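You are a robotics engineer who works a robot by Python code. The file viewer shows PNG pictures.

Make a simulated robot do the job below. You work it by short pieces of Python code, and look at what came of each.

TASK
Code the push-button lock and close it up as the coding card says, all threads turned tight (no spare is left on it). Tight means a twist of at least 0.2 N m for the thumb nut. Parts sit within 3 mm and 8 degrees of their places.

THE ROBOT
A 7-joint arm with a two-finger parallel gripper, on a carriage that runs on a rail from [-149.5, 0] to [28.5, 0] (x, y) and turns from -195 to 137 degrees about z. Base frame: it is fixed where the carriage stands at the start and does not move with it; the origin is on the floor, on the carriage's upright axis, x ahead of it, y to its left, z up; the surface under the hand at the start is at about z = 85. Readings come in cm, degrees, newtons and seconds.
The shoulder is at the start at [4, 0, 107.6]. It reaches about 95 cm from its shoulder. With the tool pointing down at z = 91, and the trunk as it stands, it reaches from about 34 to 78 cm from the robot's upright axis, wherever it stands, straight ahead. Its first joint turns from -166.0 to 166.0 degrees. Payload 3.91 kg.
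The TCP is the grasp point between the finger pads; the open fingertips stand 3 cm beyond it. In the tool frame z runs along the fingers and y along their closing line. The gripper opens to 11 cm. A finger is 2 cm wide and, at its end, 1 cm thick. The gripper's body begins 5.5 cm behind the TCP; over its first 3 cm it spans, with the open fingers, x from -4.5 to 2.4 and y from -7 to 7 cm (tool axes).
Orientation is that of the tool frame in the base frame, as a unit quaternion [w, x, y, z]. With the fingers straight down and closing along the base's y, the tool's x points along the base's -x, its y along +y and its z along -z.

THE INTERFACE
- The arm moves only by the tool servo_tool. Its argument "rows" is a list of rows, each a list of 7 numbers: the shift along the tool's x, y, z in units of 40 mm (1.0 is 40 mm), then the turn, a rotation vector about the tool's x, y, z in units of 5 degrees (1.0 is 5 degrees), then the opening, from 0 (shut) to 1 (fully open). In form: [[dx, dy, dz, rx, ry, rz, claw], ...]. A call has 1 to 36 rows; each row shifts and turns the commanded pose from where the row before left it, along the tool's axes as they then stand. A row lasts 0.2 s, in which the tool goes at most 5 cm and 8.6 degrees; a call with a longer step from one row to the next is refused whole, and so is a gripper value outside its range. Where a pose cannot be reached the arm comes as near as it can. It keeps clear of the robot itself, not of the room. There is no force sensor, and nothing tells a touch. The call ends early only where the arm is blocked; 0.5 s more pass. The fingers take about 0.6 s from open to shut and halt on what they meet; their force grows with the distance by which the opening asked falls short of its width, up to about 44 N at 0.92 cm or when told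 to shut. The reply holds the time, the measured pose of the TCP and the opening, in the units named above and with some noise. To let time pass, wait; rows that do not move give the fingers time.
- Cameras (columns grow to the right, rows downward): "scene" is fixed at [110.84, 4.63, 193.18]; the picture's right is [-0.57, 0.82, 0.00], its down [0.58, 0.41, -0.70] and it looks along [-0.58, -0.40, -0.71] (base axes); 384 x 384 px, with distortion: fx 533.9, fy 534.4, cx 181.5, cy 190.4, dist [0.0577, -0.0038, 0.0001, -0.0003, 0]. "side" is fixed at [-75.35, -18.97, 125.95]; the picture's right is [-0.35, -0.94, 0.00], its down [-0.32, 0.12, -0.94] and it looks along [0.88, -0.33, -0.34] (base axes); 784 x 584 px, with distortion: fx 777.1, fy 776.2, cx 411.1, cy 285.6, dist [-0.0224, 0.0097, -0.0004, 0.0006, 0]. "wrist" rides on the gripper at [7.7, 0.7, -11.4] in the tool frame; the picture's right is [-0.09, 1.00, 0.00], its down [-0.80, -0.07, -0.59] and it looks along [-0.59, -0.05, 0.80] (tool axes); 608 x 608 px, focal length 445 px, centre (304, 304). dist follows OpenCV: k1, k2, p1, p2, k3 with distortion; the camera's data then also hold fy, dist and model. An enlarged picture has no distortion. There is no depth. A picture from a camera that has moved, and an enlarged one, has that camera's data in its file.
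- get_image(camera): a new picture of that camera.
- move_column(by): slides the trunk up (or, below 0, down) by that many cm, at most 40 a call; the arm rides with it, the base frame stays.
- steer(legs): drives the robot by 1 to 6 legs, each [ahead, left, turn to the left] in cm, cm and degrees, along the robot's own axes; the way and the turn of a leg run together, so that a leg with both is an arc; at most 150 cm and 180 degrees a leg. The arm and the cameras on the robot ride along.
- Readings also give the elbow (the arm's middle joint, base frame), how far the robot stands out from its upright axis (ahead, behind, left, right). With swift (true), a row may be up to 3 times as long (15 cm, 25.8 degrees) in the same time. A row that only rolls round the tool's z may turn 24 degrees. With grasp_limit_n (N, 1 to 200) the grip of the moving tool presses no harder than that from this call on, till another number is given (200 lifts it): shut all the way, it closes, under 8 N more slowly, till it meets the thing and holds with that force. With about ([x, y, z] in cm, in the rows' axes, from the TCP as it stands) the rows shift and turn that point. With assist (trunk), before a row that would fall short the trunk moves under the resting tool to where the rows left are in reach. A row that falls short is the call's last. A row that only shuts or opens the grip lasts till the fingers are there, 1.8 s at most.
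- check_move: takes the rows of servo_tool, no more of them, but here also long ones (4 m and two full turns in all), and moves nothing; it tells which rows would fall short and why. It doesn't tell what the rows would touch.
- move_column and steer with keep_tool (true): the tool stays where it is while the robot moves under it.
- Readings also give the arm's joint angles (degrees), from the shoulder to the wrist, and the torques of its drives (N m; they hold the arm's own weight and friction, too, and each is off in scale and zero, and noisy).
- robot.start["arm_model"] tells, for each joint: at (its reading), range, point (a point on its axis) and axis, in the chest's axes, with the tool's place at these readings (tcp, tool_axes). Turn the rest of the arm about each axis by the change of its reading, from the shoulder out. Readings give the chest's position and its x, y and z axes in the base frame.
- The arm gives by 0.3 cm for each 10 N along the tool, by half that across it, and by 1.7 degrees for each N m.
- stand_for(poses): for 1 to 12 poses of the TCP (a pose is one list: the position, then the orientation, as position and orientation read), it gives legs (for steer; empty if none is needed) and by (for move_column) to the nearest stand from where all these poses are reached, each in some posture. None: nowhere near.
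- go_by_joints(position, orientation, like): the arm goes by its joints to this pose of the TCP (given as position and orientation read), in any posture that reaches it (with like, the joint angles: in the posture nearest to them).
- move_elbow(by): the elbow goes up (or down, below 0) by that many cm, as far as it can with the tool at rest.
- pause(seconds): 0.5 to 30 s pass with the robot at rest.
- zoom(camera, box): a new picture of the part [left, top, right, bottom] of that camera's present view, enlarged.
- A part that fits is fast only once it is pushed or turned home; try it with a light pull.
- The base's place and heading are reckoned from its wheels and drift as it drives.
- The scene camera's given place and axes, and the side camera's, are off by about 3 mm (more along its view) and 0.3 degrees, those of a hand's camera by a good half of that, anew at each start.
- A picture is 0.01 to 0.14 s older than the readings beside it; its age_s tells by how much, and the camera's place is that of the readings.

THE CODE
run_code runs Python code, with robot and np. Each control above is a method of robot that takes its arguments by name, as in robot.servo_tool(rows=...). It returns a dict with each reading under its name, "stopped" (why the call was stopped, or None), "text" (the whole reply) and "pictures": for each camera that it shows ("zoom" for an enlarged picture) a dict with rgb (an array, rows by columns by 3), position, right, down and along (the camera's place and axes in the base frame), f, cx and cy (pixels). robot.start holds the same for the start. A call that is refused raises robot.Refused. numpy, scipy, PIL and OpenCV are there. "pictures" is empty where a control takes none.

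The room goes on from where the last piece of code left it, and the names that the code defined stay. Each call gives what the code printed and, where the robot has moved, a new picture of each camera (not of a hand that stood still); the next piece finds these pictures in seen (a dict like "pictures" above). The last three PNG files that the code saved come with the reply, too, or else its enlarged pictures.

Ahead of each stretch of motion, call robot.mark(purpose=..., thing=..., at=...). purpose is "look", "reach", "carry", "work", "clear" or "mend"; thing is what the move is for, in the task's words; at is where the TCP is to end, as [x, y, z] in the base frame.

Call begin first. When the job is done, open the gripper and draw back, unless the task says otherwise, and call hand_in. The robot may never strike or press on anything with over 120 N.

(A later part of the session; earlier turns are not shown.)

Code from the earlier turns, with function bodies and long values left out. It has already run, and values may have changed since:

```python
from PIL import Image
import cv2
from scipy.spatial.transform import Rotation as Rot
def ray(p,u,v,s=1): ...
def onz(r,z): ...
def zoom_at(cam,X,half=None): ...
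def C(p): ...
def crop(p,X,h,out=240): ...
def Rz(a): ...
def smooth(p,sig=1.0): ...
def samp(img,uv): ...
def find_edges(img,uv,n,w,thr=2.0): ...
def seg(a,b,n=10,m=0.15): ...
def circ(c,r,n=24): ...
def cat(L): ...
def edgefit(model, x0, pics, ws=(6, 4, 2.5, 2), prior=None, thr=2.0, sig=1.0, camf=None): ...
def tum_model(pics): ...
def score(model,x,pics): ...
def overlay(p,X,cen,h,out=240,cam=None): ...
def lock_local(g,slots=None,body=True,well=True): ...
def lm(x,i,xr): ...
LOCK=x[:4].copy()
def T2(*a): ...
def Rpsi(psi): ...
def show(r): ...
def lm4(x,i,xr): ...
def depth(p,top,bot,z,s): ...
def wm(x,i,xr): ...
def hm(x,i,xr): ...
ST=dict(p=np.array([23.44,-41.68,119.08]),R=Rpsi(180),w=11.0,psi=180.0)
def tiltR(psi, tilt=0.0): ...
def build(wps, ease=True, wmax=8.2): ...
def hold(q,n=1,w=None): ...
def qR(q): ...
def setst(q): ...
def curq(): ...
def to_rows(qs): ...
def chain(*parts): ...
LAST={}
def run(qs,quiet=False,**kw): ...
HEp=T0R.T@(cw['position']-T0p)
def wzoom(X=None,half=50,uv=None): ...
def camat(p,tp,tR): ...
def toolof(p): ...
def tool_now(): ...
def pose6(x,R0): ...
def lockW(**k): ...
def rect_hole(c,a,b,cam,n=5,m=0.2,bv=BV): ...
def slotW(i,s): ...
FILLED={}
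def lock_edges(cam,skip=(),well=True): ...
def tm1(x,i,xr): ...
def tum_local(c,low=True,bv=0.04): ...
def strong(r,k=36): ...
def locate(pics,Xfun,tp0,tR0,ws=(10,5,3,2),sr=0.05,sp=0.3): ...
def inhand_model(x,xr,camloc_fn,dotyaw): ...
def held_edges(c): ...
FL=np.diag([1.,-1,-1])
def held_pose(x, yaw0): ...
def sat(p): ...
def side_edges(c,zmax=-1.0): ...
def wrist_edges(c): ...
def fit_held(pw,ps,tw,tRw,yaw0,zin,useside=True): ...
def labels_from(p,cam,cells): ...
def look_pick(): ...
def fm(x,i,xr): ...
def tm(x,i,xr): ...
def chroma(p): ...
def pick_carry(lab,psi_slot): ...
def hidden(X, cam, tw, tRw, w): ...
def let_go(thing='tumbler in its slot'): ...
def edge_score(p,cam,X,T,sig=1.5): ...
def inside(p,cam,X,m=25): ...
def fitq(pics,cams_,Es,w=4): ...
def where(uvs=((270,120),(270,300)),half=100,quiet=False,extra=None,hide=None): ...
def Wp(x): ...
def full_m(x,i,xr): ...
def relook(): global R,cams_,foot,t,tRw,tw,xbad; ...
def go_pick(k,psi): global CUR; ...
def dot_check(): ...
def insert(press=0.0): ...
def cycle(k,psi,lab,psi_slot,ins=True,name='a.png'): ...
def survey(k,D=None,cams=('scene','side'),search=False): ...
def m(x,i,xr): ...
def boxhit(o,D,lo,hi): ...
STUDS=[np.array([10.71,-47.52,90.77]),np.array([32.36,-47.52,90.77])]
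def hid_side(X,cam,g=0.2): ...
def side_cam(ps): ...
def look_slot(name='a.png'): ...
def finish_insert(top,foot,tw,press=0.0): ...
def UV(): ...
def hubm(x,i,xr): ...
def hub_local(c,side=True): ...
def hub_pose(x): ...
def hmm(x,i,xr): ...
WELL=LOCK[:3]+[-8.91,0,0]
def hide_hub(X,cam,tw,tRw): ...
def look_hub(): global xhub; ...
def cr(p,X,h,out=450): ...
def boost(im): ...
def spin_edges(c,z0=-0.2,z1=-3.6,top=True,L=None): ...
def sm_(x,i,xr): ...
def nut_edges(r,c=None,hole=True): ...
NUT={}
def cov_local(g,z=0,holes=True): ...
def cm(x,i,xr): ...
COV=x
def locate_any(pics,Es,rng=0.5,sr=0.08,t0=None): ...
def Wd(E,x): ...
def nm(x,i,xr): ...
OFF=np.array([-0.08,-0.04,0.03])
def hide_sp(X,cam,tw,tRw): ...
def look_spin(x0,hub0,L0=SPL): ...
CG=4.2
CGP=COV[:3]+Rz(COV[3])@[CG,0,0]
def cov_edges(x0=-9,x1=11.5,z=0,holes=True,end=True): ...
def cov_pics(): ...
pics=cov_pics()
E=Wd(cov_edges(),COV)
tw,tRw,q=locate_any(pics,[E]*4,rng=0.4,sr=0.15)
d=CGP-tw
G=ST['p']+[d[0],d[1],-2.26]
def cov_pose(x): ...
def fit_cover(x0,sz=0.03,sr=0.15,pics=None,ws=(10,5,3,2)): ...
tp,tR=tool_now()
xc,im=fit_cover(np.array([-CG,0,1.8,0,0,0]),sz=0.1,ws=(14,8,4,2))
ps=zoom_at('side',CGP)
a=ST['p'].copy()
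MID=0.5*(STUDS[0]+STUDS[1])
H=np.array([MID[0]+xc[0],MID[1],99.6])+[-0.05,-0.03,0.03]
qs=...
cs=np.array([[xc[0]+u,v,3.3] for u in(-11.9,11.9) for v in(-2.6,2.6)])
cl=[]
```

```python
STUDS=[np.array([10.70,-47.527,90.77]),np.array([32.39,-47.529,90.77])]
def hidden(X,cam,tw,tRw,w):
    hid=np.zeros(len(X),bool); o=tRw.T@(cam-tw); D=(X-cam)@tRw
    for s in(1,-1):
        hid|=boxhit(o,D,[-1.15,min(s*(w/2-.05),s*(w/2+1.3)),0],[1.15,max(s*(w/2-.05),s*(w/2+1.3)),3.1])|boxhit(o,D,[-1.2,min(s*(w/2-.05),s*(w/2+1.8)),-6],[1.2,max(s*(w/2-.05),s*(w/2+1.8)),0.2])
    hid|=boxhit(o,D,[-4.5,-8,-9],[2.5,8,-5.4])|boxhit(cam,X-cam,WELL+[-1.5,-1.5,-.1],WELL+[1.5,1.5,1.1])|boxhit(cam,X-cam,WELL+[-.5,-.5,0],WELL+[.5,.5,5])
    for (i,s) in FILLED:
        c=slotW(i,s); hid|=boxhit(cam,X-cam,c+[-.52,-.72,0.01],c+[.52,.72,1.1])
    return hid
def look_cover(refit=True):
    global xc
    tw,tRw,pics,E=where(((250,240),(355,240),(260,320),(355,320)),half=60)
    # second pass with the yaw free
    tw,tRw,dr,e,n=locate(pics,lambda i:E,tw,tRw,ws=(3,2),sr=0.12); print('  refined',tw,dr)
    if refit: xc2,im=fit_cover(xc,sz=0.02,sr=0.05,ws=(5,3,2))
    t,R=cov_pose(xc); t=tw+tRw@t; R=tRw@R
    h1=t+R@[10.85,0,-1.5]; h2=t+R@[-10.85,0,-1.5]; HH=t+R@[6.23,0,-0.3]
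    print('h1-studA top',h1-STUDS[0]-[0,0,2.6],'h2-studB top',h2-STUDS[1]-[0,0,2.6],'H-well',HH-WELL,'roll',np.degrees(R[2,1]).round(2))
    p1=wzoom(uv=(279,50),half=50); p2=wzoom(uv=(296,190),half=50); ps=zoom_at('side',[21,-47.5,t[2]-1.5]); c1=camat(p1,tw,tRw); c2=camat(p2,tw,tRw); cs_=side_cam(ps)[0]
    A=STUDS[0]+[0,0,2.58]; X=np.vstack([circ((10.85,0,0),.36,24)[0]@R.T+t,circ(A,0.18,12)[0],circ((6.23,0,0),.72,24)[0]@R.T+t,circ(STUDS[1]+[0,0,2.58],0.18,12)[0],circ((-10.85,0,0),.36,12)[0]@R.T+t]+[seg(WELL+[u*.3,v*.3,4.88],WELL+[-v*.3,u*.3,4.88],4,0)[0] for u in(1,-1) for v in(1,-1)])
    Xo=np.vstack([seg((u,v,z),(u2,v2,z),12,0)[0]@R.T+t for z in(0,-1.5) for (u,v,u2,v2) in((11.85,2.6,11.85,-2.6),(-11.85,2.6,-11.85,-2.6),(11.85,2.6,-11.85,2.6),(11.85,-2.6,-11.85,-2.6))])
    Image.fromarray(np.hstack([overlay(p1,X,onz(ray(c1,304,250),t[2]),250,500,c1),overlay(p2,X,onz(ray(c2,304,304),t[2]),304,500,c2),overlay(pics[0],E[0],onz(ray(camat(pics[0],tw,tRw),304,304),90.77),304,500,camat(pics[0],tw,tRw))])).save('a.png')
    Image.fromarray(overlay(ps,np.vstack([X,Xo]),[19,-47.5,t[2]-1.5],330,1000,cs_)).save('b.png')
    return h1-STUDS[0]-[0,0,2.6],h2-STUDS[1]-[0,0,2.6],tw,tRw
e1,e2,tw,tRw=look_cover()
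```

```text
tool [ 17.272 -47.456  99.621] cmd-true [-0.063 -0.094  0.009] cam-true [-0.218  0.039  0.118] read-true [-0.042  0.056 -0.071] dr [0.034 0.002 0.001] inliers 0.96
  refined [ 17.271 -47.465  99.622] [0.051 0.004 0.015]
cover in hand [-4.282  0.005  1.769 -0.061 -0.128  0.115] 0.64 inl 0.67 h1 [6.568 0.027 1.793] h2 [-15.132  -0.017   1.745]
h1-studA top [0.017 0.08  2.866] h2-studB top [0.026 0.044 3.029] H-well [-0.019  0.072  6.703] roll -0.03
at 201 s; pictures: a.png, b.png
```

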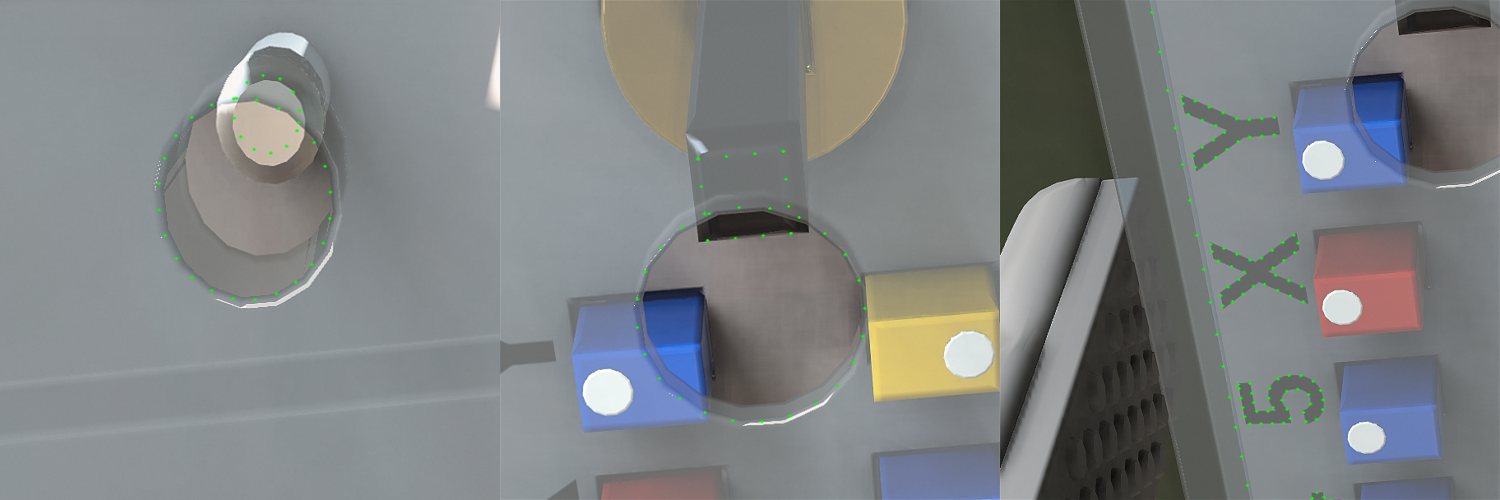

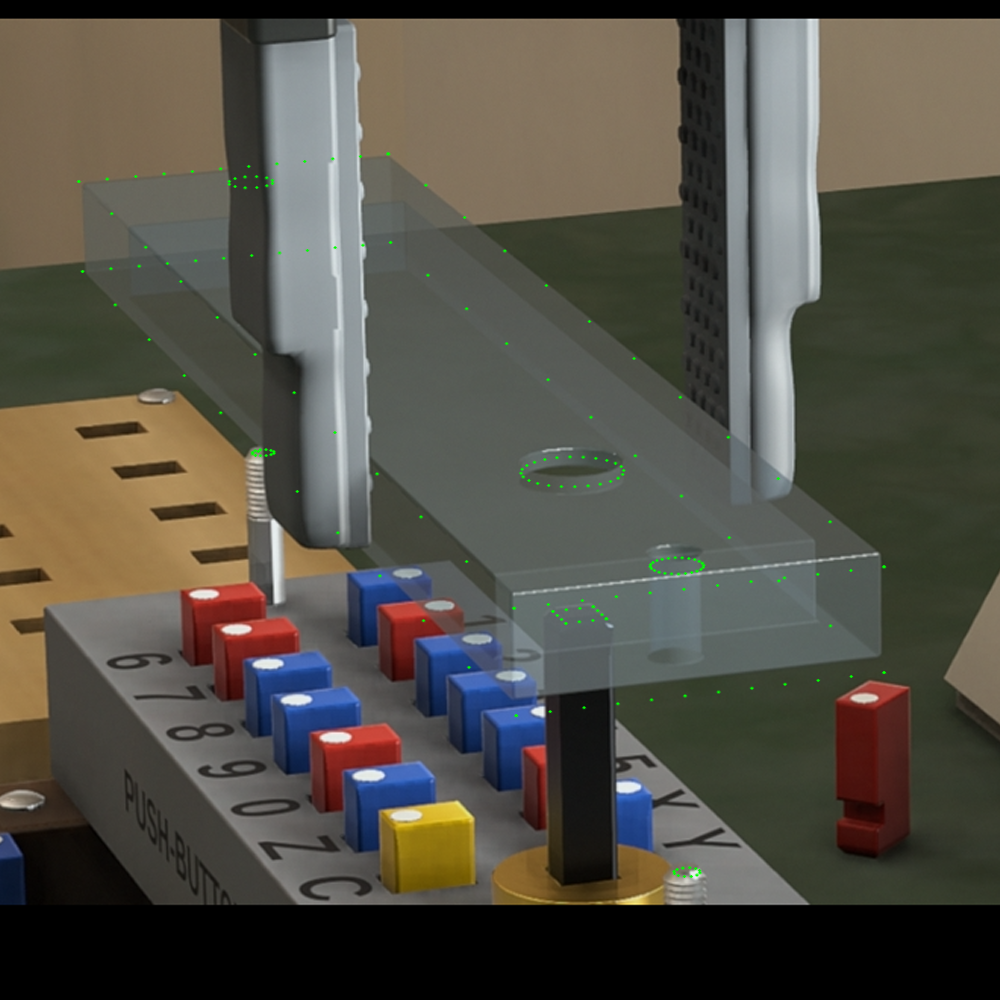

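```python
def fit_cover2(tw,tRw,x0,ws=(9,6,4,2)):
    pics=[wzoom(uv=(276,50),half=50),wzoom(uv=(296,200),half=50),wzoom(uv=(276,110),half=110),wzoom(uv=(306,310),half=90),zoom_at('side',[21,-47.5,tw[2]-3])]
    cams_=[camat(p,tw,tRw) for p in pics[:4]]+[side_cam(pics[4])[0]]
    Eh=cat([circ((10.85,0,0),0.37,40),circ((6.23,0,0),0.73,50)])
    X,T=cov_edges(holes=False,end=False); k=(X[:,0]>CG+1.3)|(X[:,0]<CG-3.0); Ee=(X[k],T[k])
    Es=cat([seg((11.85,2.5,0),(11.85,-2.5,0),30,0),seg((-11.85,-2.5,0),(-11.85,-.6,0),16,0),seg((-11.85,-1.8,0),(-11.85,-2.5,0),6,0),seg((-11.85,2.6,-.1),(-11.85,2.6,-1.4),12,0),seg((11.85,2.6,-.1),(11.85,2.6,-1.4),12,0),seg((-11.85,-2.6,-.1),(-11.85,-2.6,-1.4),12,0),seg((-11,2.6,0),(2,2.6,0),30,0),seg((6,2.6,0),(11.5,2.6,0),14,0)])
    def m(x,i,xr):
        t,R=cov_pose(x); t=tw+tRw@t; R=tRw@R; E=Eh if i<2 else Ee if i<4 else Es; return E[0]@R.T+t,E[1]@R.T
    x,e,n,_=edgefit(m,x0,pics,ws=ws,camf=lambda x,i:cams_[i],prior=lambda x:strong([(x[3]-x0[3])/0.1],9),thr=1.0)
    print('cover in hand',x,round(e,2),[round(fitq([p],[c],[m(x,i,x)]),2) for i,(p,c) in enumerate(zip(pics,cams_))])
    def sm2(y,i,xr): return circ(np.r_[y[:2],STUDS[0][2]+2.58],y[2],30)
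    y,e,n,_=edgefit(sm2,np.r_[STUDS[0][:2],0.19],pics[:1],ws=(10,5,3),camf=lambda x,i:cams_[0],thr=1.0); print('stud A top',y,round(e,2))
    t,R=cov_pose(x); t=tw+tRw@t; R=tRw@R
    h1=t+R@[10.85,0,-1.5]; h2=t+R@[-10.85,0,-1.5]; A=np.r_[y[:2],93.35]; B=A+[21.69,0,0]; B[1]=STUDS[1][1]
    print('h1-A',h1-A,'h2-B',h2-B,'H-well',t+R@[6.23,0,-0.3]-WELL)
    Image.fromarray(np.hstack([overlay(pics[0],np.vstack([m(x,0,x)[0],sm2(y,0,y)[0]]),h1+[0,0,1.5],200,600,cams_[0]),overlay(pics[4],m(x,4,x)[0],[19,-47.5,t[2]-1.5],300,600,cams_[4])])).save('a.png')
    return x,h1-A,h2-B
xc,e1,e2=fit_cover2(tw,tRw,np.array([-4.24,0.005,1.68,-0.06,0.5,0.1]))
```

```text
cover in hand [-4.268 -0.004  1.744 -0.658  0.36   0.189] 0.58 [np.float64(0.38), np.float64(0.42), np.float64(0.84), np.float64(0.42), np.float64(0.89)]
stud A top [ 10.742 -47.52    0.198] 0.19
h1-A [-0.048  0.112  3.069] h2-B [-0.039  0.017  3.022] H-well [-0.03   0.084  6.841]
at 201 s; pictures: a.png
```

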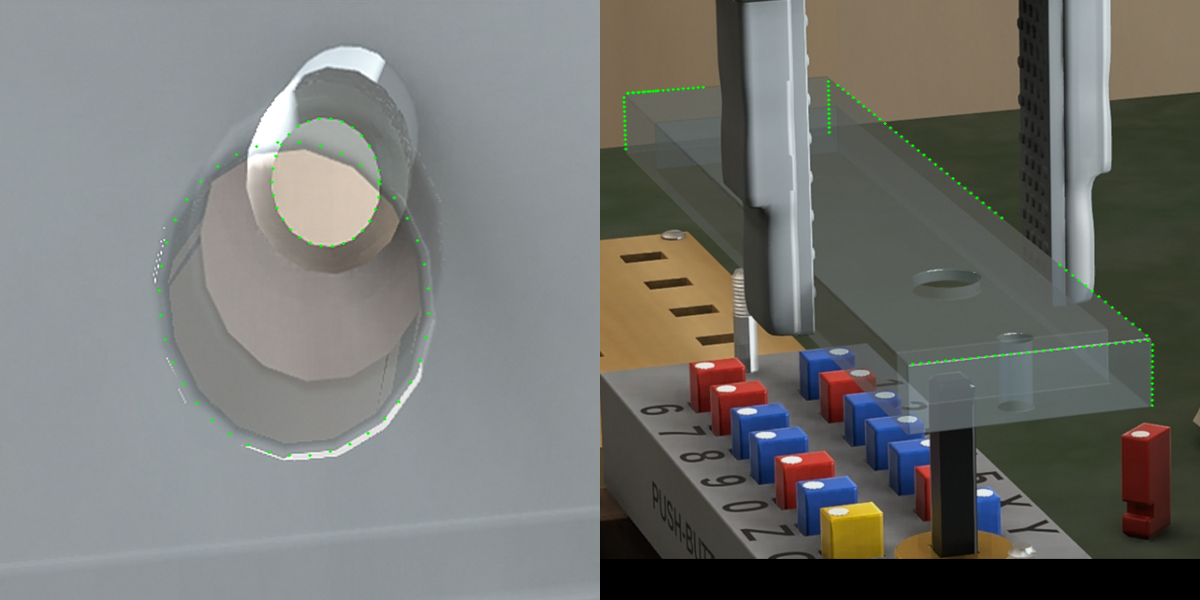

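```python
a=curq(); qs=[]
for f,z in((0.7,0.4),(1,1.1),(1,1.7),(1,2.2),(1,2.55),(1,2.75)):
    q=a.copy(); q[:3]+=[0.04*f,-0.075*f,-z]; q[3]+=0.15*f; qs.append(q)
r=run(qs)
def look_cover():
    global xc
    tw,tRw,pics,E=where(((235,270),(365,270),(250,330),(365,330)),half=60)
    tw,tRw,dr,e,n=locate(pics,lambda i:E,tw,tRw,ws=(3,2),sr=0.1); print('  refined',tw,dr)
    xc,e1,e2=fit_cover2(tw,tRw,xc,ws=(6,4,3,2)); return e1,e2,tw,tRw
e1,e2,tw,tRw=look_cover()
```

```text
t=202.8 rows=6 pos=[17.12, -47.68, 96.89] err=[-0.128 -0.055  0.01 ] rot=[0.    0.115 0.494] w=5.14 stopped=None
   J [106.8, 27.0, 24.0, 110.1, -14.9, 45.9, -74.8] tq [-0.85, -15.55, 0.76, -6.75, -0.12, -0.04, -0.11] chest z 107.45
tool [ 17.258 -47.556  96.865] cmd-true [-0.009 -0.069  0.015] cam-true [-0.19  -0.047  0.069] read-true [-0.138 -0.124  0.025] dr [ 0.035 -0.018 -0.003] inliers 0.97
  refined [ 17.255 -47.562  96.862] [ 0.042 -0.03   0.021]
cover in hand [-4.265 -0.001  1.75  -0.619  0.408  0.21 ] 0.51 [np.float64(0.55), np.float64(0.36), np.float64(0.55), np.float64(0.29), np.float64(0.95)]
stud A top [ 10.743 -47.518   0.198] 0.16
h1-A [-0.074 -0.027  0.318] h2-B [-0.064  0.029  0.233] H-well [-0.053 -0.021  4.082]
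at 203 s; pictures: scene, wrist, side, a.png
```

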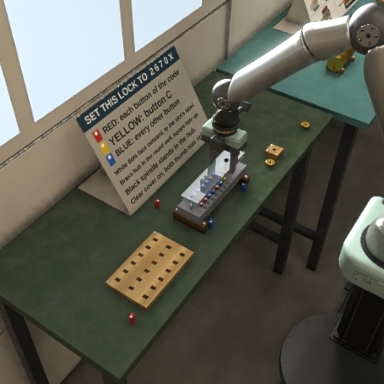

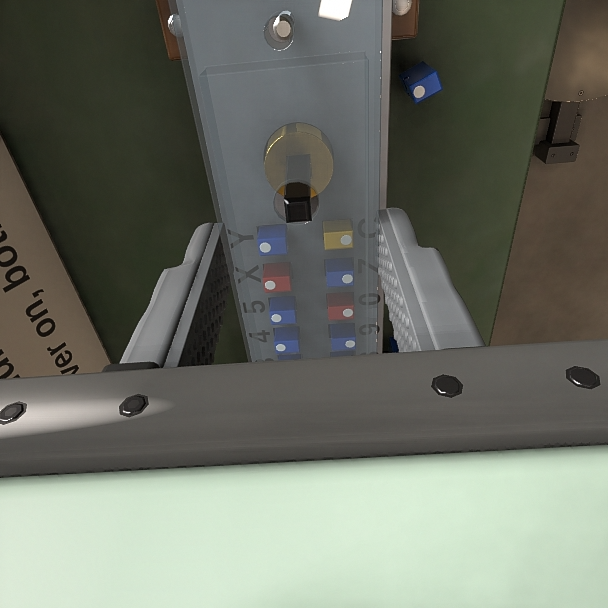

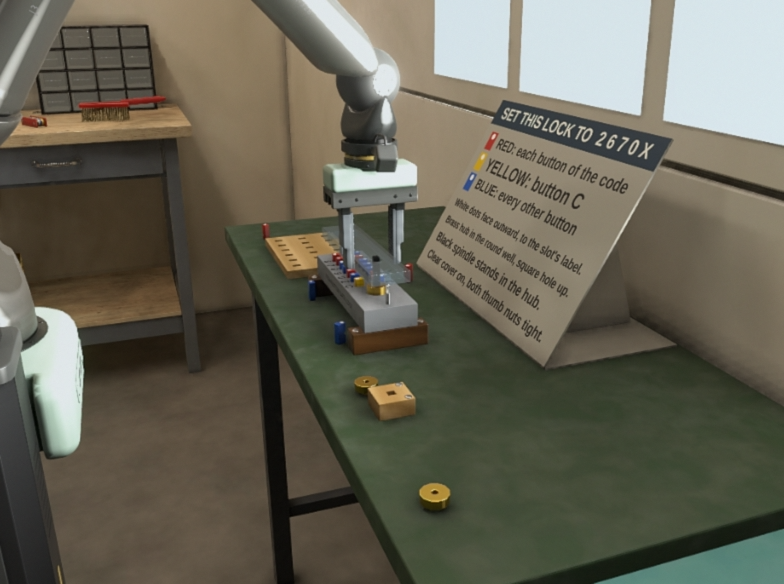

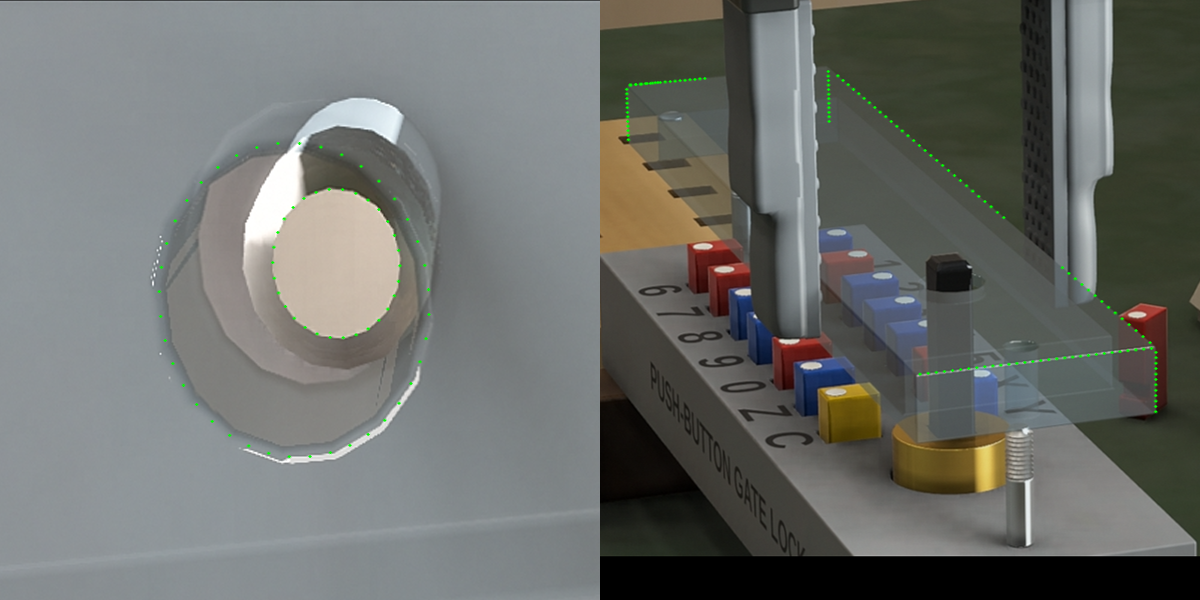

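```python
a=curq(); qs=[]
for f,z in((1,0.08),(1,0.3),(1,0.55),(1,0.85)):
    q=a.copy(); q[:3]+=[0.07*f,0.025*f,-z]; q[3]-=0.17*f; qs.append(q)
r=run(qs); xc[2]+=0.0; e1,e2,tw,tRw=look_cover()
```

```text
t=203.9 rows=4 pos=[17.35, -47.59, 96.0] err=[ 0.032  0.01  -0.03 ] rot=[0.    0.115 0.664] w=5.14 stopped=None
   J [106.2, 27.9, 23.5, 110.5, -15.4, 44.7, -74.2] tq [-0.72, -15.96, 1.37, -6.33, -0.03, -0.07, -0.12] chest z 107.45
tool [ 17.387 -47.569  95.962] cmd-true [-0.069 -0.031  0.068] cam-true [-0.077 -0.056  0.181] read-true [-0.037 -0.021  0.038] dr [ 0.041 -0.005 -0.014] inliers 1.0
  refined [ 17.386 -47.576  95.963] [ 0.05 -0.    0.02]
cover in hand [-4.264 -0.006  1.744 -0.638  0.389  0.207] 0.53 [np.float64(0.42), np.float64(0.32), np.float64(0.39), np.float64(0.25), np.float64(0.92)]
stud A top [ 10.741 -47.517   0.198] 0.3
h1-A [ 0.061 -0.048 -0.58 ] h2-B [ 0.07   0.007 -0.65 ] H-well [ 0.079 -0.041  3.187]
at 204 s; pictures: scene, wrist, side, a.png
```

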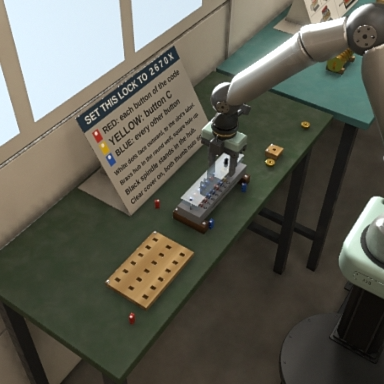

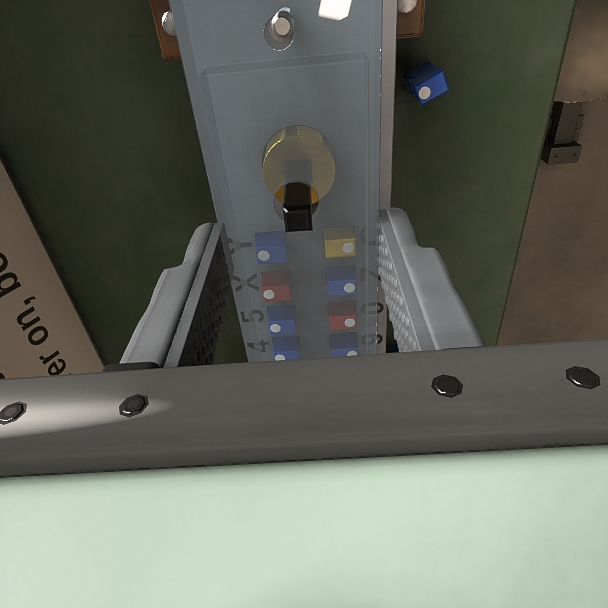

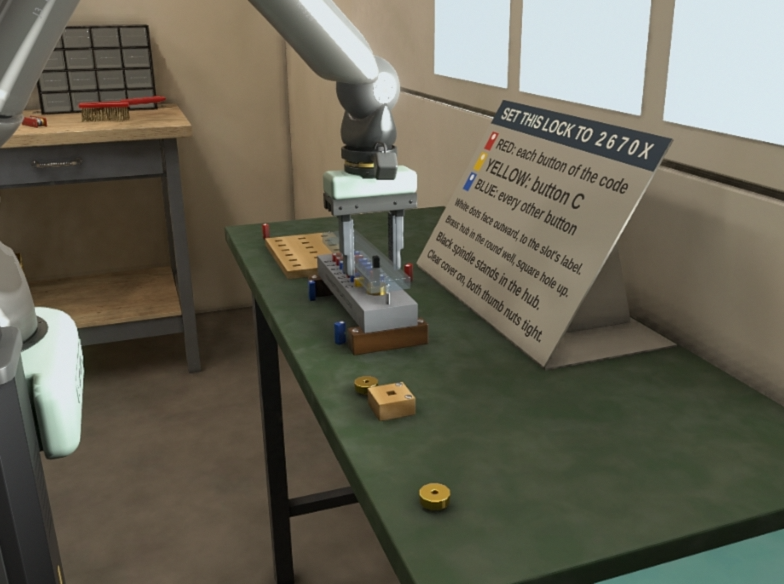

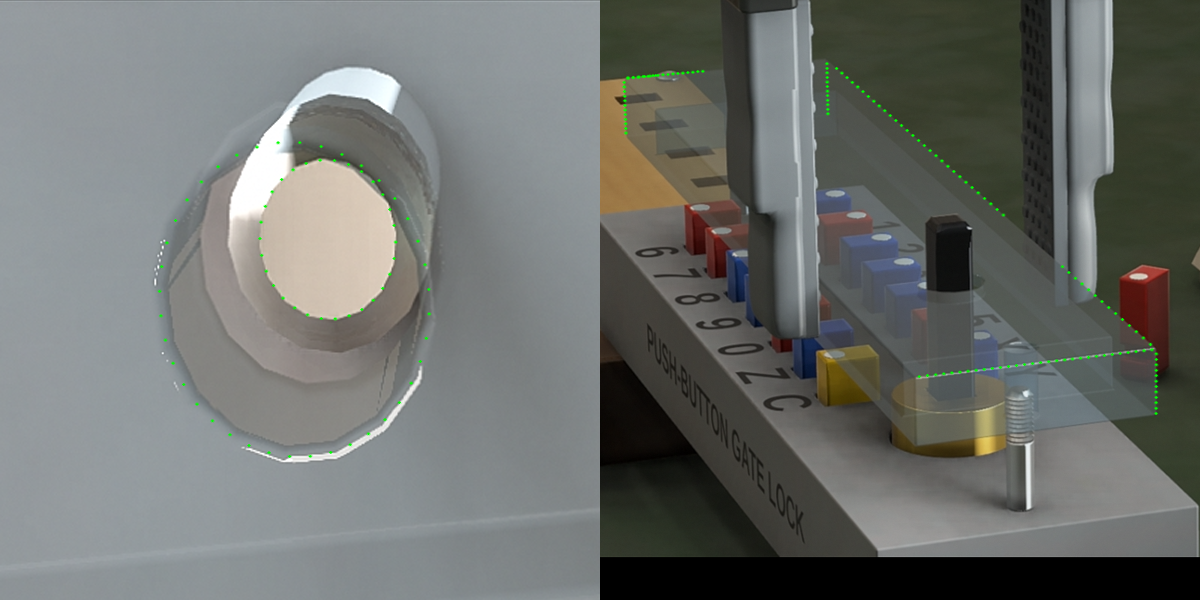

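```python
a=curq(); qs=[]
for f,z in((1,0.3),(1,0.9),(1,1.5),(1,1.85),(1,2.03)):
    q=a.copy(); q[:3]+=[-0.05*f,0.035*f,-z]; q[3]-=0.12*f; qs.append(q)
r=run(qs); e1,e2,tw,tRw=look_cover()
```

```text
t=205.2 rows=5 pos=[17.32, -47.49, 94.08] err=[0.052 0.075 0.08 ] rot=[-0.116 -0.458  0.325] w=5.14 stopped=None
   J [105.9, 29.8, 22.7, 111.2, -15.9, 41.9, -73.6] tq [-0.04, -14.94, 0.48, -5.71, -0.15, 0.05, -0.07] chest z 107.45
tool [ 17.319 -47.535  93.994] cmd-true [-0.051 -0.03   0.006] cam-true [-0.205 -0.036  0.029] read-true [0.001 0.045 0.086] dr [ 0.024 -0.016 -0.019] inliers 0.9
  refined [ 17.318 -47.537  93.99 ] [ 0.034 -0.046 -0.002]
cover in hand [-4.27  -0.003  1.767 -0.747  0.801  0.057] 0.56 [np.float64(0.35), np.float64(0.28), np.float64(0.44), np.float64(0.22), np.float64(0.82)]
stud A top [ 10.741 -47.521   0.198] 0.27
h1-A [ 0.017  0.015 -2.557] h2-B [ 0.027 -0.032 -2.592] H-well [ 0.033 -0.004  1.218]
at 205 s; pictures: scene, wrist, side, a.png
```

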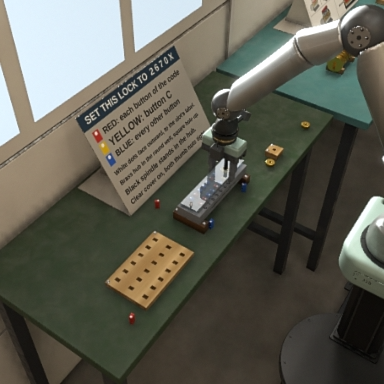

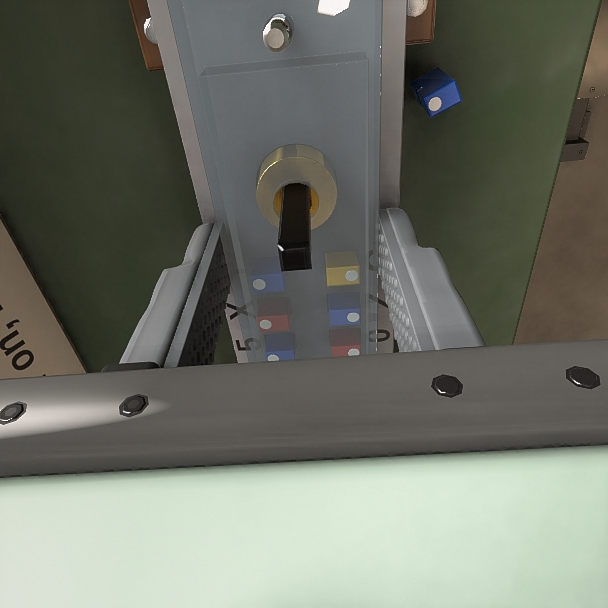

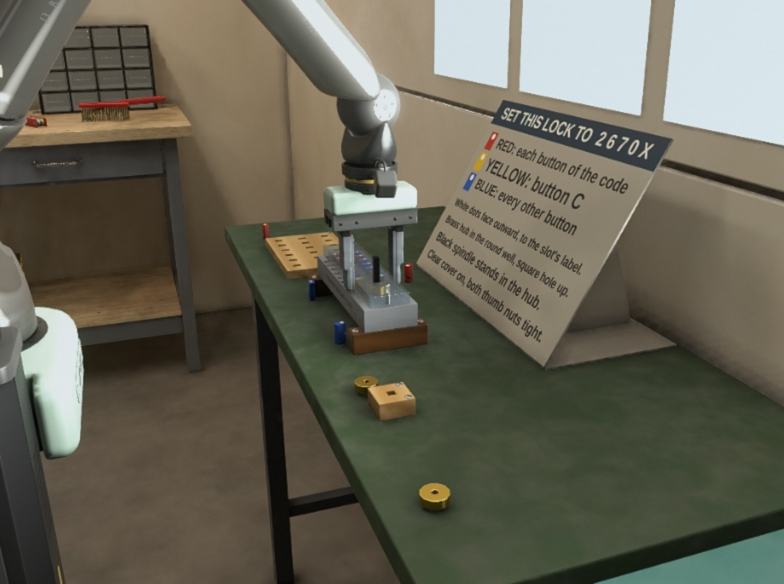

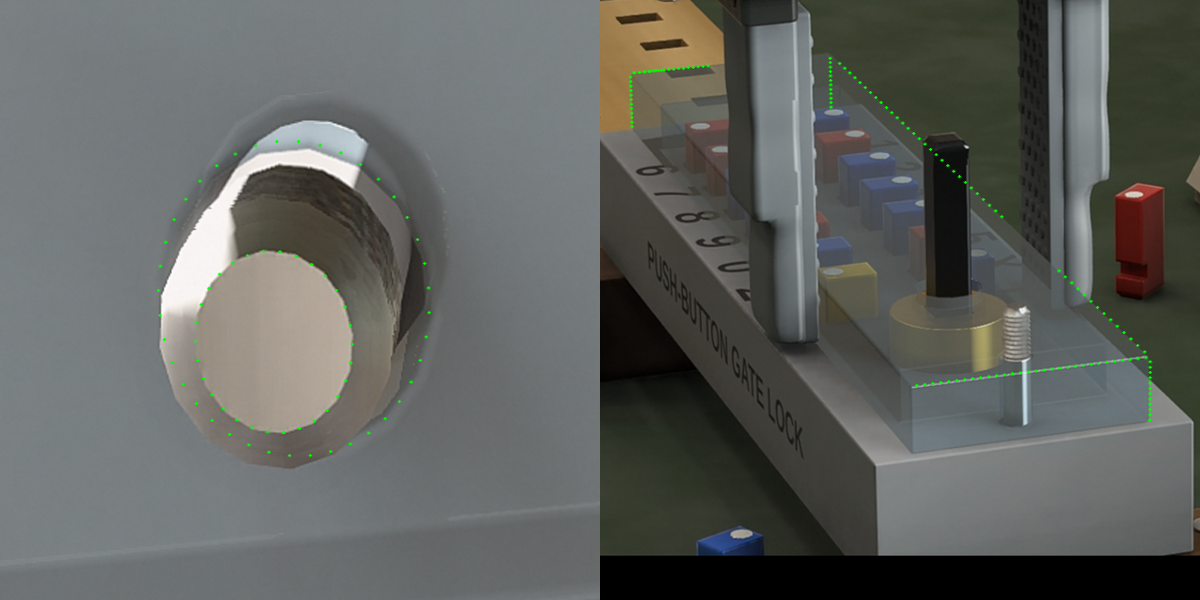

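```python
OPEN=5.9; let_go('clear cover on the lock')
a=ST['p'].copy(); N=NUT['nut1']; BIAS=np.array([-0.05,-0.03,0.04]); T=N[:3]+BIAS; NGD=0.8
robot.mark(purpose='reach',thing='thumb nut',at=[float(N[0]),float(N[1]),float(N[2]+3-NGD)])
qs=chain([dict(p=np.r_[a[:2],99.8],v=1.8,r=2.0),dict(p=np.r_[T[:2],99.8],psi=189.5,w=3.4,v=3.6,r=4),dict(p=T+[0,0,3.8],v=2.2)])
r=run(qs)
def nut_local(c,low=True):
    r_=1.346; V=[np.array([r_*np.cos(a),r_*np.sin(a),0]) for a in np.radians(15+30*np.arange(13))]; out=[]
    for j in range(12):
        n=(V[j]+V[j+1])/2; n/=np.linalg.norm(n); f=n@c/np.linalg.norm(c[:2])
        if f<-0.1: out.append(seg(V[j],V[j+1],8,0.15))
        elif f>0.4 and low: out.append(seg(V[j]-[0,0,NK],V[j+1]-[0,0,NK],8,0.15))
        if f>0.4: out.append(seg(V[j]*0.99,V[j+1]*0.99,5,0.15))
    return cat(out)
NK=1.0
def look_nut(k):
    N=NUT[k]; tp,tR=tool_now(); p=wzoom(tR.T@(N[:3]+OFF-[0,0,.4]-tp),half=60); c=C(p)
    m=lambda x,i,xr:Wd(nut_local(Rz(xr[3]).T@(c['position']-xr[:3])),x)
    zt=N[2]+(tp[2]-(0.5*(ST['p'][2]-BIAS[2])+0.25*LAST['r']['position'][2]+0.25*(tp[2]-OFF[2])))
    x00=np.r_[N[:2]+OFF[:2],zt,N[3]]
    x0=max([x00+[a,b,0,y] for a in np.arange(-.4,.41,.04) for b in np.arange(-.4,.41,.04) for y in(-10,-5,0,5,10,15)],key=lambda x:edge_score(p,c,*m(x,0,x),2.0).mean())
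    x,e,n,_=edgefit(m,x0,[p],ws=(7,4,3,2),prior=lambda x:strong([(x[2]-zt)/0.02],9),thr=1.5); q=fitq([p],[c],[m(x,0,x)])
    psi_now=np.degrees(np.arctan2(tR[1,0],tR[0,0])); dpsi=(x[3]-psi_now+15)%30-15
    print(k,'vs map',x-x00,'in tool',tR.T@(x[:3]-tp),'dpsi',round(dpsi,2),'inl',round(q,2))
    Image.fromarray(overlay(p,m(x,0,x)[0],x[:3]-[0,0,.4],290,600)).save('a.png'); return x[:3]-tp,dpsi,q
d,dpsi,q=look_nut('nut1')
ps=zoom_at('side',[19,-47.5,92]); Image.fromarray(ps['rgb']).save('b.png')
```

```text
t=208.8 rows=13 pos=[-0.33, -41.38, 90.03] err=[-0.153 -0.125 -0.087] rot=[ 0.028 -0.343  0.484] w=3.43 stopped=None
   J [126.9, 30.3, 19.6, 119.1, -17.3, 33.4, -105.0] tq [-0.66, -15.98, 0.66, -4.41, -0.16, -0.05, -0.04] chest z 107.58
nut1 vs map [-0.074  0.011 -0.016  0.044] in tool [-0.108  0.069  3.831] dpsi -0.09 inl 0.81
at 209 s; pictures: scene, wrist, side, a.png, b.png
```

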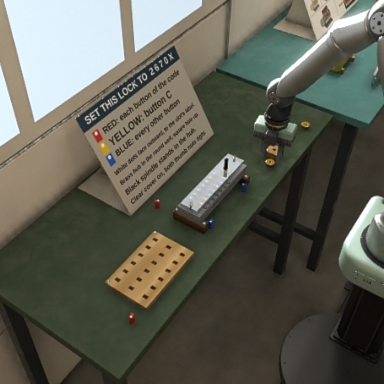

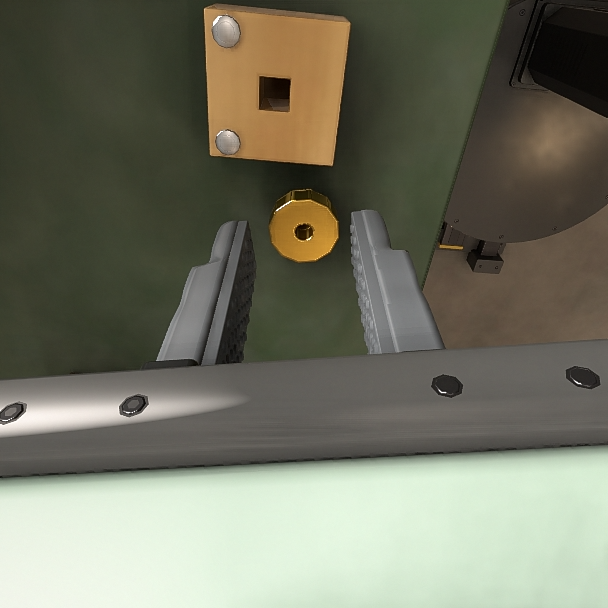

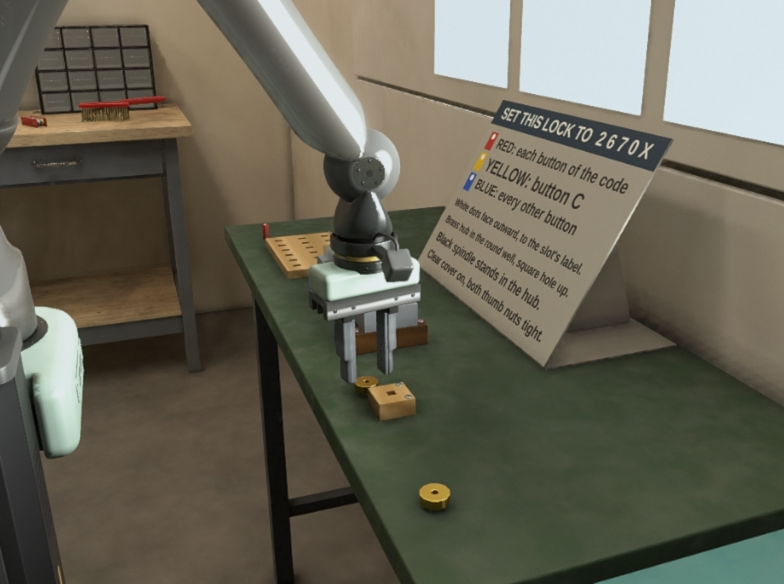

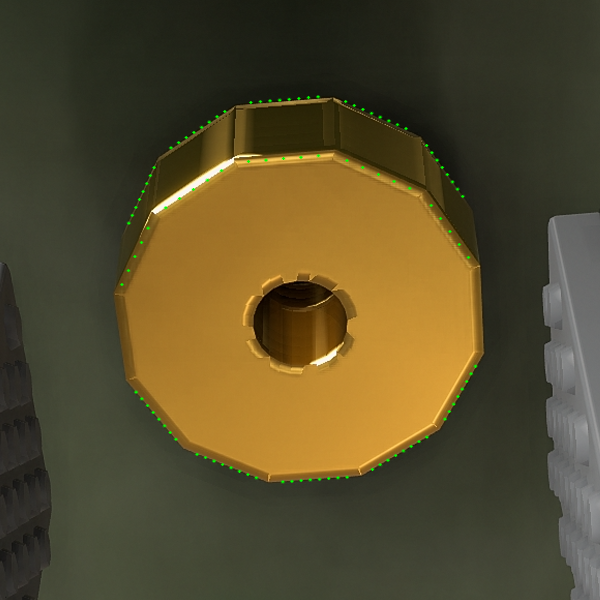

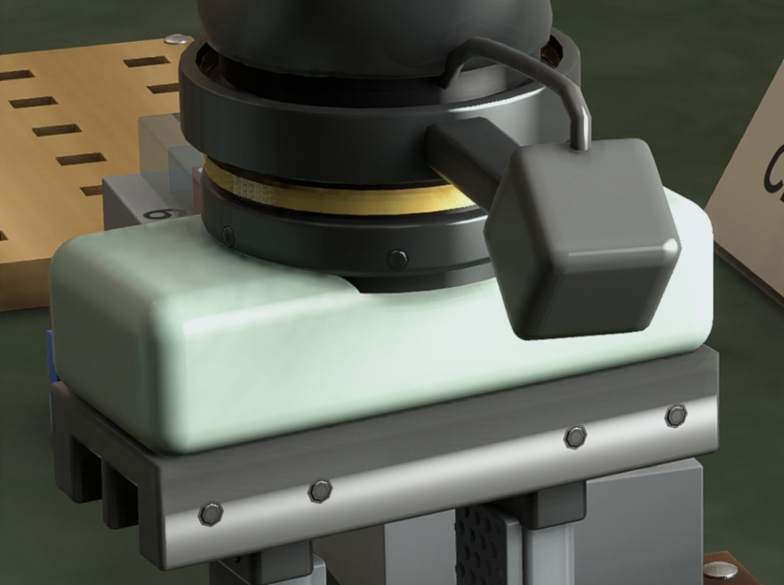

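```python
STUDS=[np.array([10.74,-47.52,90.77]),np.array([32.41,-47.52,90.77])]; STOP=93.35
def nut_pick_carry(d,dpsi,si,psi_end):
    G=ST['p']+d+[0,0,3-NGD]
    r=run(chain([dict(p=G+[0,0,0.9],psi=ST['psi']+dpsi,v=0.8,r=0.3),dict(p=G,v=0.8)],('hold',1,0.0)),grasp_limit_n=16); assert 2.35<r['gripper_width']<2.7
    H=np.r_[STUDS[si][:2],STOP+0.4+1.3+3-NGD]+BIAS; top=99.3 if si==0 else 101.8
    robot.mark(purpose='carry',thing='thumb nut to its stud',at=[float(v) for v in H-[0,0,0.5]])
    qs=chain([dict(p=np.r_[G[:2],top],v=2.8,r=4),dict(p=np.r_[H[:2],top],psi=psi_end,v=3.8,r=1.4 if si==0 else 3),dict(p=H,v=1.0)])
    c=robot.check_move(rows=to_rows(qs))['text']; assert 'every row' in c,c
    return run(qs)
r=nut_pick_carry(d,dpsi,0,189.5)
pw=wzoom(uv=(303,235),half=60); ps=zoom_at('side',STUDS[0]+[0,0,3])
Image.fromarray(np.hstack([cv2.resize(pw['rgb'],(700,700)),overlay(ps,np.zeros((0,3)),STUDS[0]+[0,0,3],140,700)])).save('a.png')
```

```text
t=210.9 rows=5 pos=[-0.26, -41.11, 88.42] err=[-0.206  0.069 -0.067] rot=[ 0.028 -0.343  0.577] w=2.57 stopped=None
   J [125.8, 32.1, 18.4, 119.6, -18.4, 31.0, -104.0] tq [-0.12, -16.15, 0.76, -4.31, -0.03, -0.02, -0.11] chest z 107.58
t=213.2 rows=10 pos=[10.62, -47.43, 97.16] err=[-0.07  0.12 -0.13] rot=[ 0.133 -0.219  0.484] w=2.57 stopped=None
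   J [116.2, 27.1, 25.6, 110.0, -15.4, 46.3, -92.0] tq [-0.26, -16.19, 1.76, -6.23, -0.03, -0.03, -0.1] chest z 107.59
at 213 s; pictures: scene, wrist, side, a.png
```

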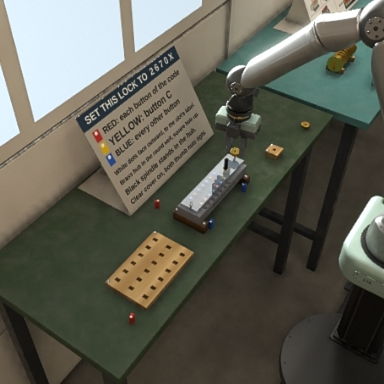

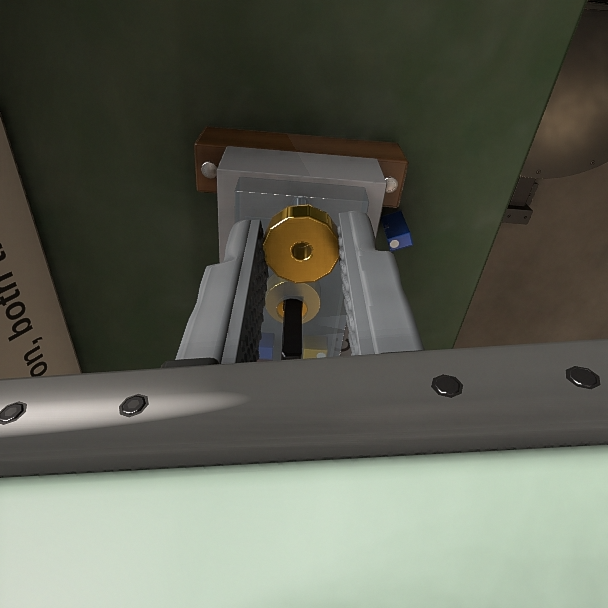

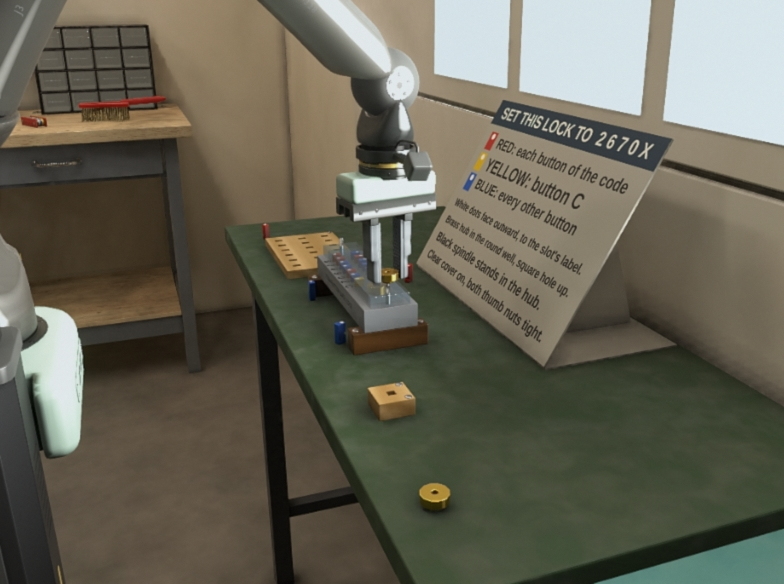

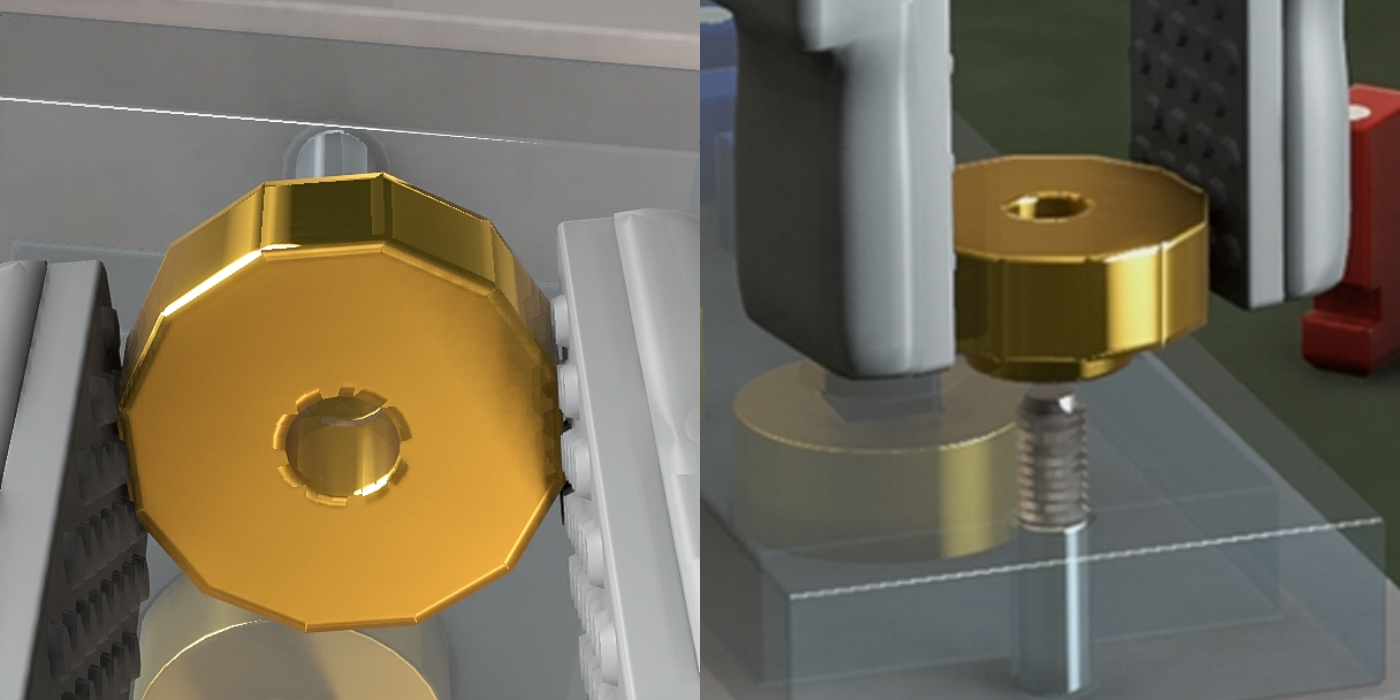

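```python
def hide_nut(X,cam,tw,tRw):
    o=tRw.T@(cam-tw); D=(X-cam)@tRw; return boxhit(o,D,[-1.5,-1.5,2.0],[1.5,1.5,3.5])
def where_stud(si):
    if si==1: 
        tw,tRw,pics,E=where(((240,120),(370,130),(300,130)),half=80,hide=hide_nut); return tw,tRw,pics,E
    pics=[wzoom(uv=(240,190),half=50),wzoom(uv=(365,195),half=50),wzoom(uv=(303,190),half=50),wzoom(uv=(295,305),half=50)]
    tp,tR=toolof(pics[0]); t0=0.5*(ST['p']-BIAS)+0.25*(tp-OFF)+0.25*np.array(LAST['r']['position']); cam=t0+tR@HEp
    xa=LOCK[0]-14.7; y0=LOCK[1]; z=LOCK[2]
    X,T=circ(STUDS[0],0.3,30); k=X[:,0]<STUDS[0][0]-0.05; Xh,Th=circ(WELL+[0,0,1.02],1.29,50)
    X,T=cat([seg((xa,y0-3.4,z),(xa,y0+3.4,z),50,0),(X[k],T[k])]+[seg((xa+.1,y0+s*3.49,z),(xa+4,y0+s*3.49,z),30,0) for s in(1,-1)])
    ok=~hidden(X,cam,t0,tR,2.6)&~hide_nut(X,cam,t0,tR); E=(X[ok],T[ok])
    k=(Xh[:,0]<WELL[0]+0.2)&(np.abs(Xh[:,1]-WELL[1])<1.0)&~hide_nut(Xh,cam,t0,tR); E=cat([E,(Xh[k],Th[k])])
    tw,tRw,q=locate_any(pics,[E]*4,rng=0.3,t0=t0); return tw,tRw,pics,E
def nut_pose(x): return x[:3],Rot.from_rotvec(x[3:6],degrees=True).as_matrix()@FL
def look_stud(si,x0=None):
    tw,tRw,pics,E=where_stud(si); pw=wzoom(uv=(303,240),half=55); ps=zoom_at('side',STUDS[si]+[0,0,3]); cams_=[camat(pw,tw,tRw),side_cam(ps)[0]]
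    def W(x):
        t,R=nut_pose(x); return tw+tRw@t,tRw@R
    def m(x,i,xr):
        t,R=W(xr); c=R.T@(cams_[i]['position']-t); X,T=nut_local(c,low=(i==0))
        if i==1:
            X,T=cat([(X,T),circ((0,0,0),0.36,16)]); Xw=X@R.T+t; k=~hidden(Xw,cams_[1]['position'],tw,tRw,2.6); X,T=X[k],T[k]
        t,R=W(x); return X@R.T+t,T@R.T
    if x0 is None: x0=max([np.array([a,0.01,z,0,0,y]) for a in np.arange(-.4,.41,.03) for z in np.arange(1.95,2.45,.04) for y in(-2,0,2)],key=lambda x:sum(edge_score(p,cams_[i],*m(x,i,x)).mean() for i,p in enumerate((pw,ps))))
    x,e,n,_=edgefit(m,x0,[pw,ps],ws=(6,4,3,2),camf=lambda x,i:cams_[i],prior=lambda x:strong([x[3]/0.3,x[4]/0.5],16),thr=1.2)
    t,R=W(x); off=t-1.3*R[:,2]-np.r_[STUDS[si][:2],STOP]; print('nut in hand',x,round(e,2),'foot-stud tip',off,'axis',R[:,2])
    St=np.vstack([circ(np.r_[STUDS[si][:2],z],0.3,16)[0] for z in(90.77,92.27)])
    Image.fromarray(np.hstack([overlay(pw,np.vstack([m(x,0,x)[0],St]),t-[0,0,.8],300,450,cams_[0]),overlay(ps,np.vstack([m(x,1,x)[0],St]),STUDS[si]+[0,0,2.8],130,450,cams_[1])]+[overlay(p,E[0],onz(ray(camat(p,tw,tRw),304,304),90.77),304,450,camat(p,tw,tRw)) for p in pics[:2]])).save('a.png')
    return x,off,tw,tRw
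xn,off,tw,tRw=look_stud(0)
```

```text
tool [ 10.602 -47.461  97.138] cmd-true [ 0.088 -0.089  0.152] cam-true [-0.09  -0.032  0.033] read-true [0.018 0.031 0.022] dr [-0.002  0.002  0.01 ] inliers 0.94
nut in hand [0.115 0.023 2.027 0.55  0.412 0.65 ] 0.45 foot-stud tip [-0.234  0.045  0.46 ] axis [-0.003  0.012  1.   ]
at 213 s; pictures: a.png
```

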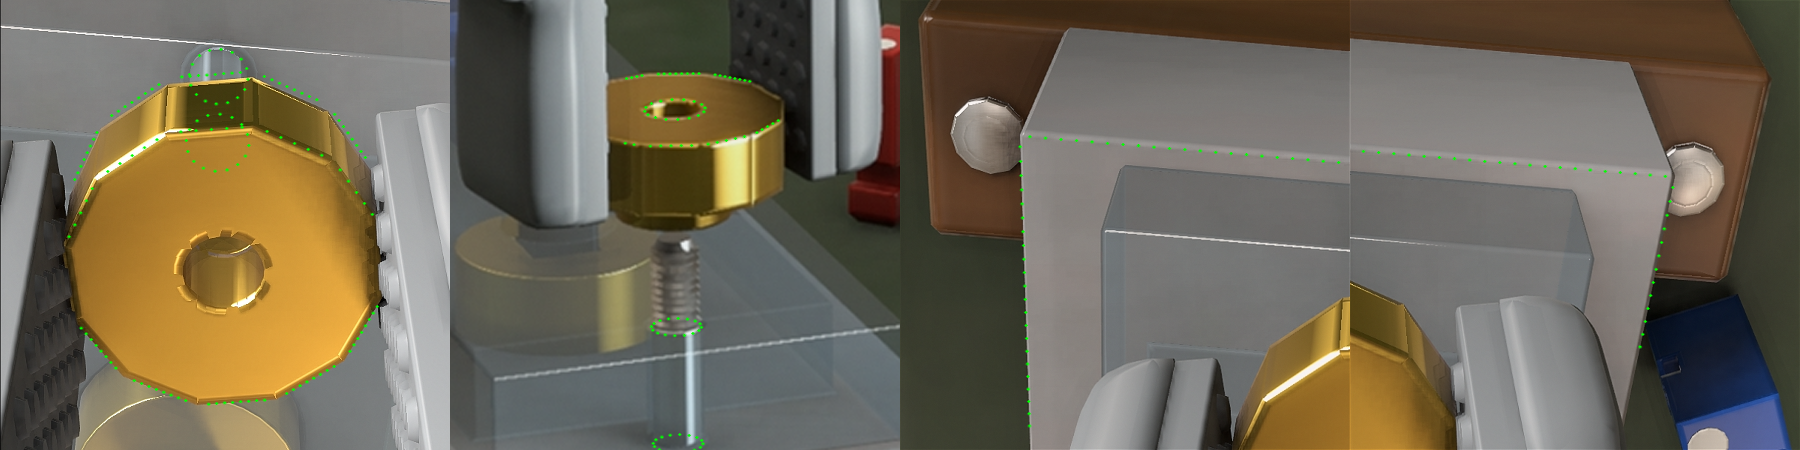

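```python
NK=0.92
def set_on(off,extra=0.28):
    a=curq(); qs=[]; h=off[2]
    for f,z in((0.8,0.15*h),(1,0.5*h),(1,h),(1,h+extra)):
        q=a.copy(); q[:3]+=[-off[0]*f,-off[1]*f,-z]; qs.append(q)
    return run(qs)
r=set_on(off); xn,off,tw,tRw=look_stud(0,xn)
```

```text
t=214.5 rows=4 pos=[10.86, -47.42, 96.6] err=[-0.064  0.175  0.05 ] rot=[ 0.133 -0.219  0.484] w=2.57 stopped=None
   J [115.5, 27.8, 25.2, 110.0, -15.9, 45.6, -91.3] tq [-2.02, -15.72, 1.74, -6.98, 0.21, -0.45, -0.01] chest z 107.59
tool [ 10.641 -47.525  96.564] cmd-true [ 0.283 -0.07  -0.014] cam-true [ 0.067 -0.113  0.167] read-true [0.219 0.105 0.036] dr [-0.032  0.     0.073] inliers 0.81
nut in hand [0.076 0.014 2.076 0.167 0.839 0.345] 0.33 foot-stud tip [-0.178 -0.02  -0.162] axis [0.009 0.008 1.   ]
at 214 s; pictures: scene, wrist, side, a.png
```

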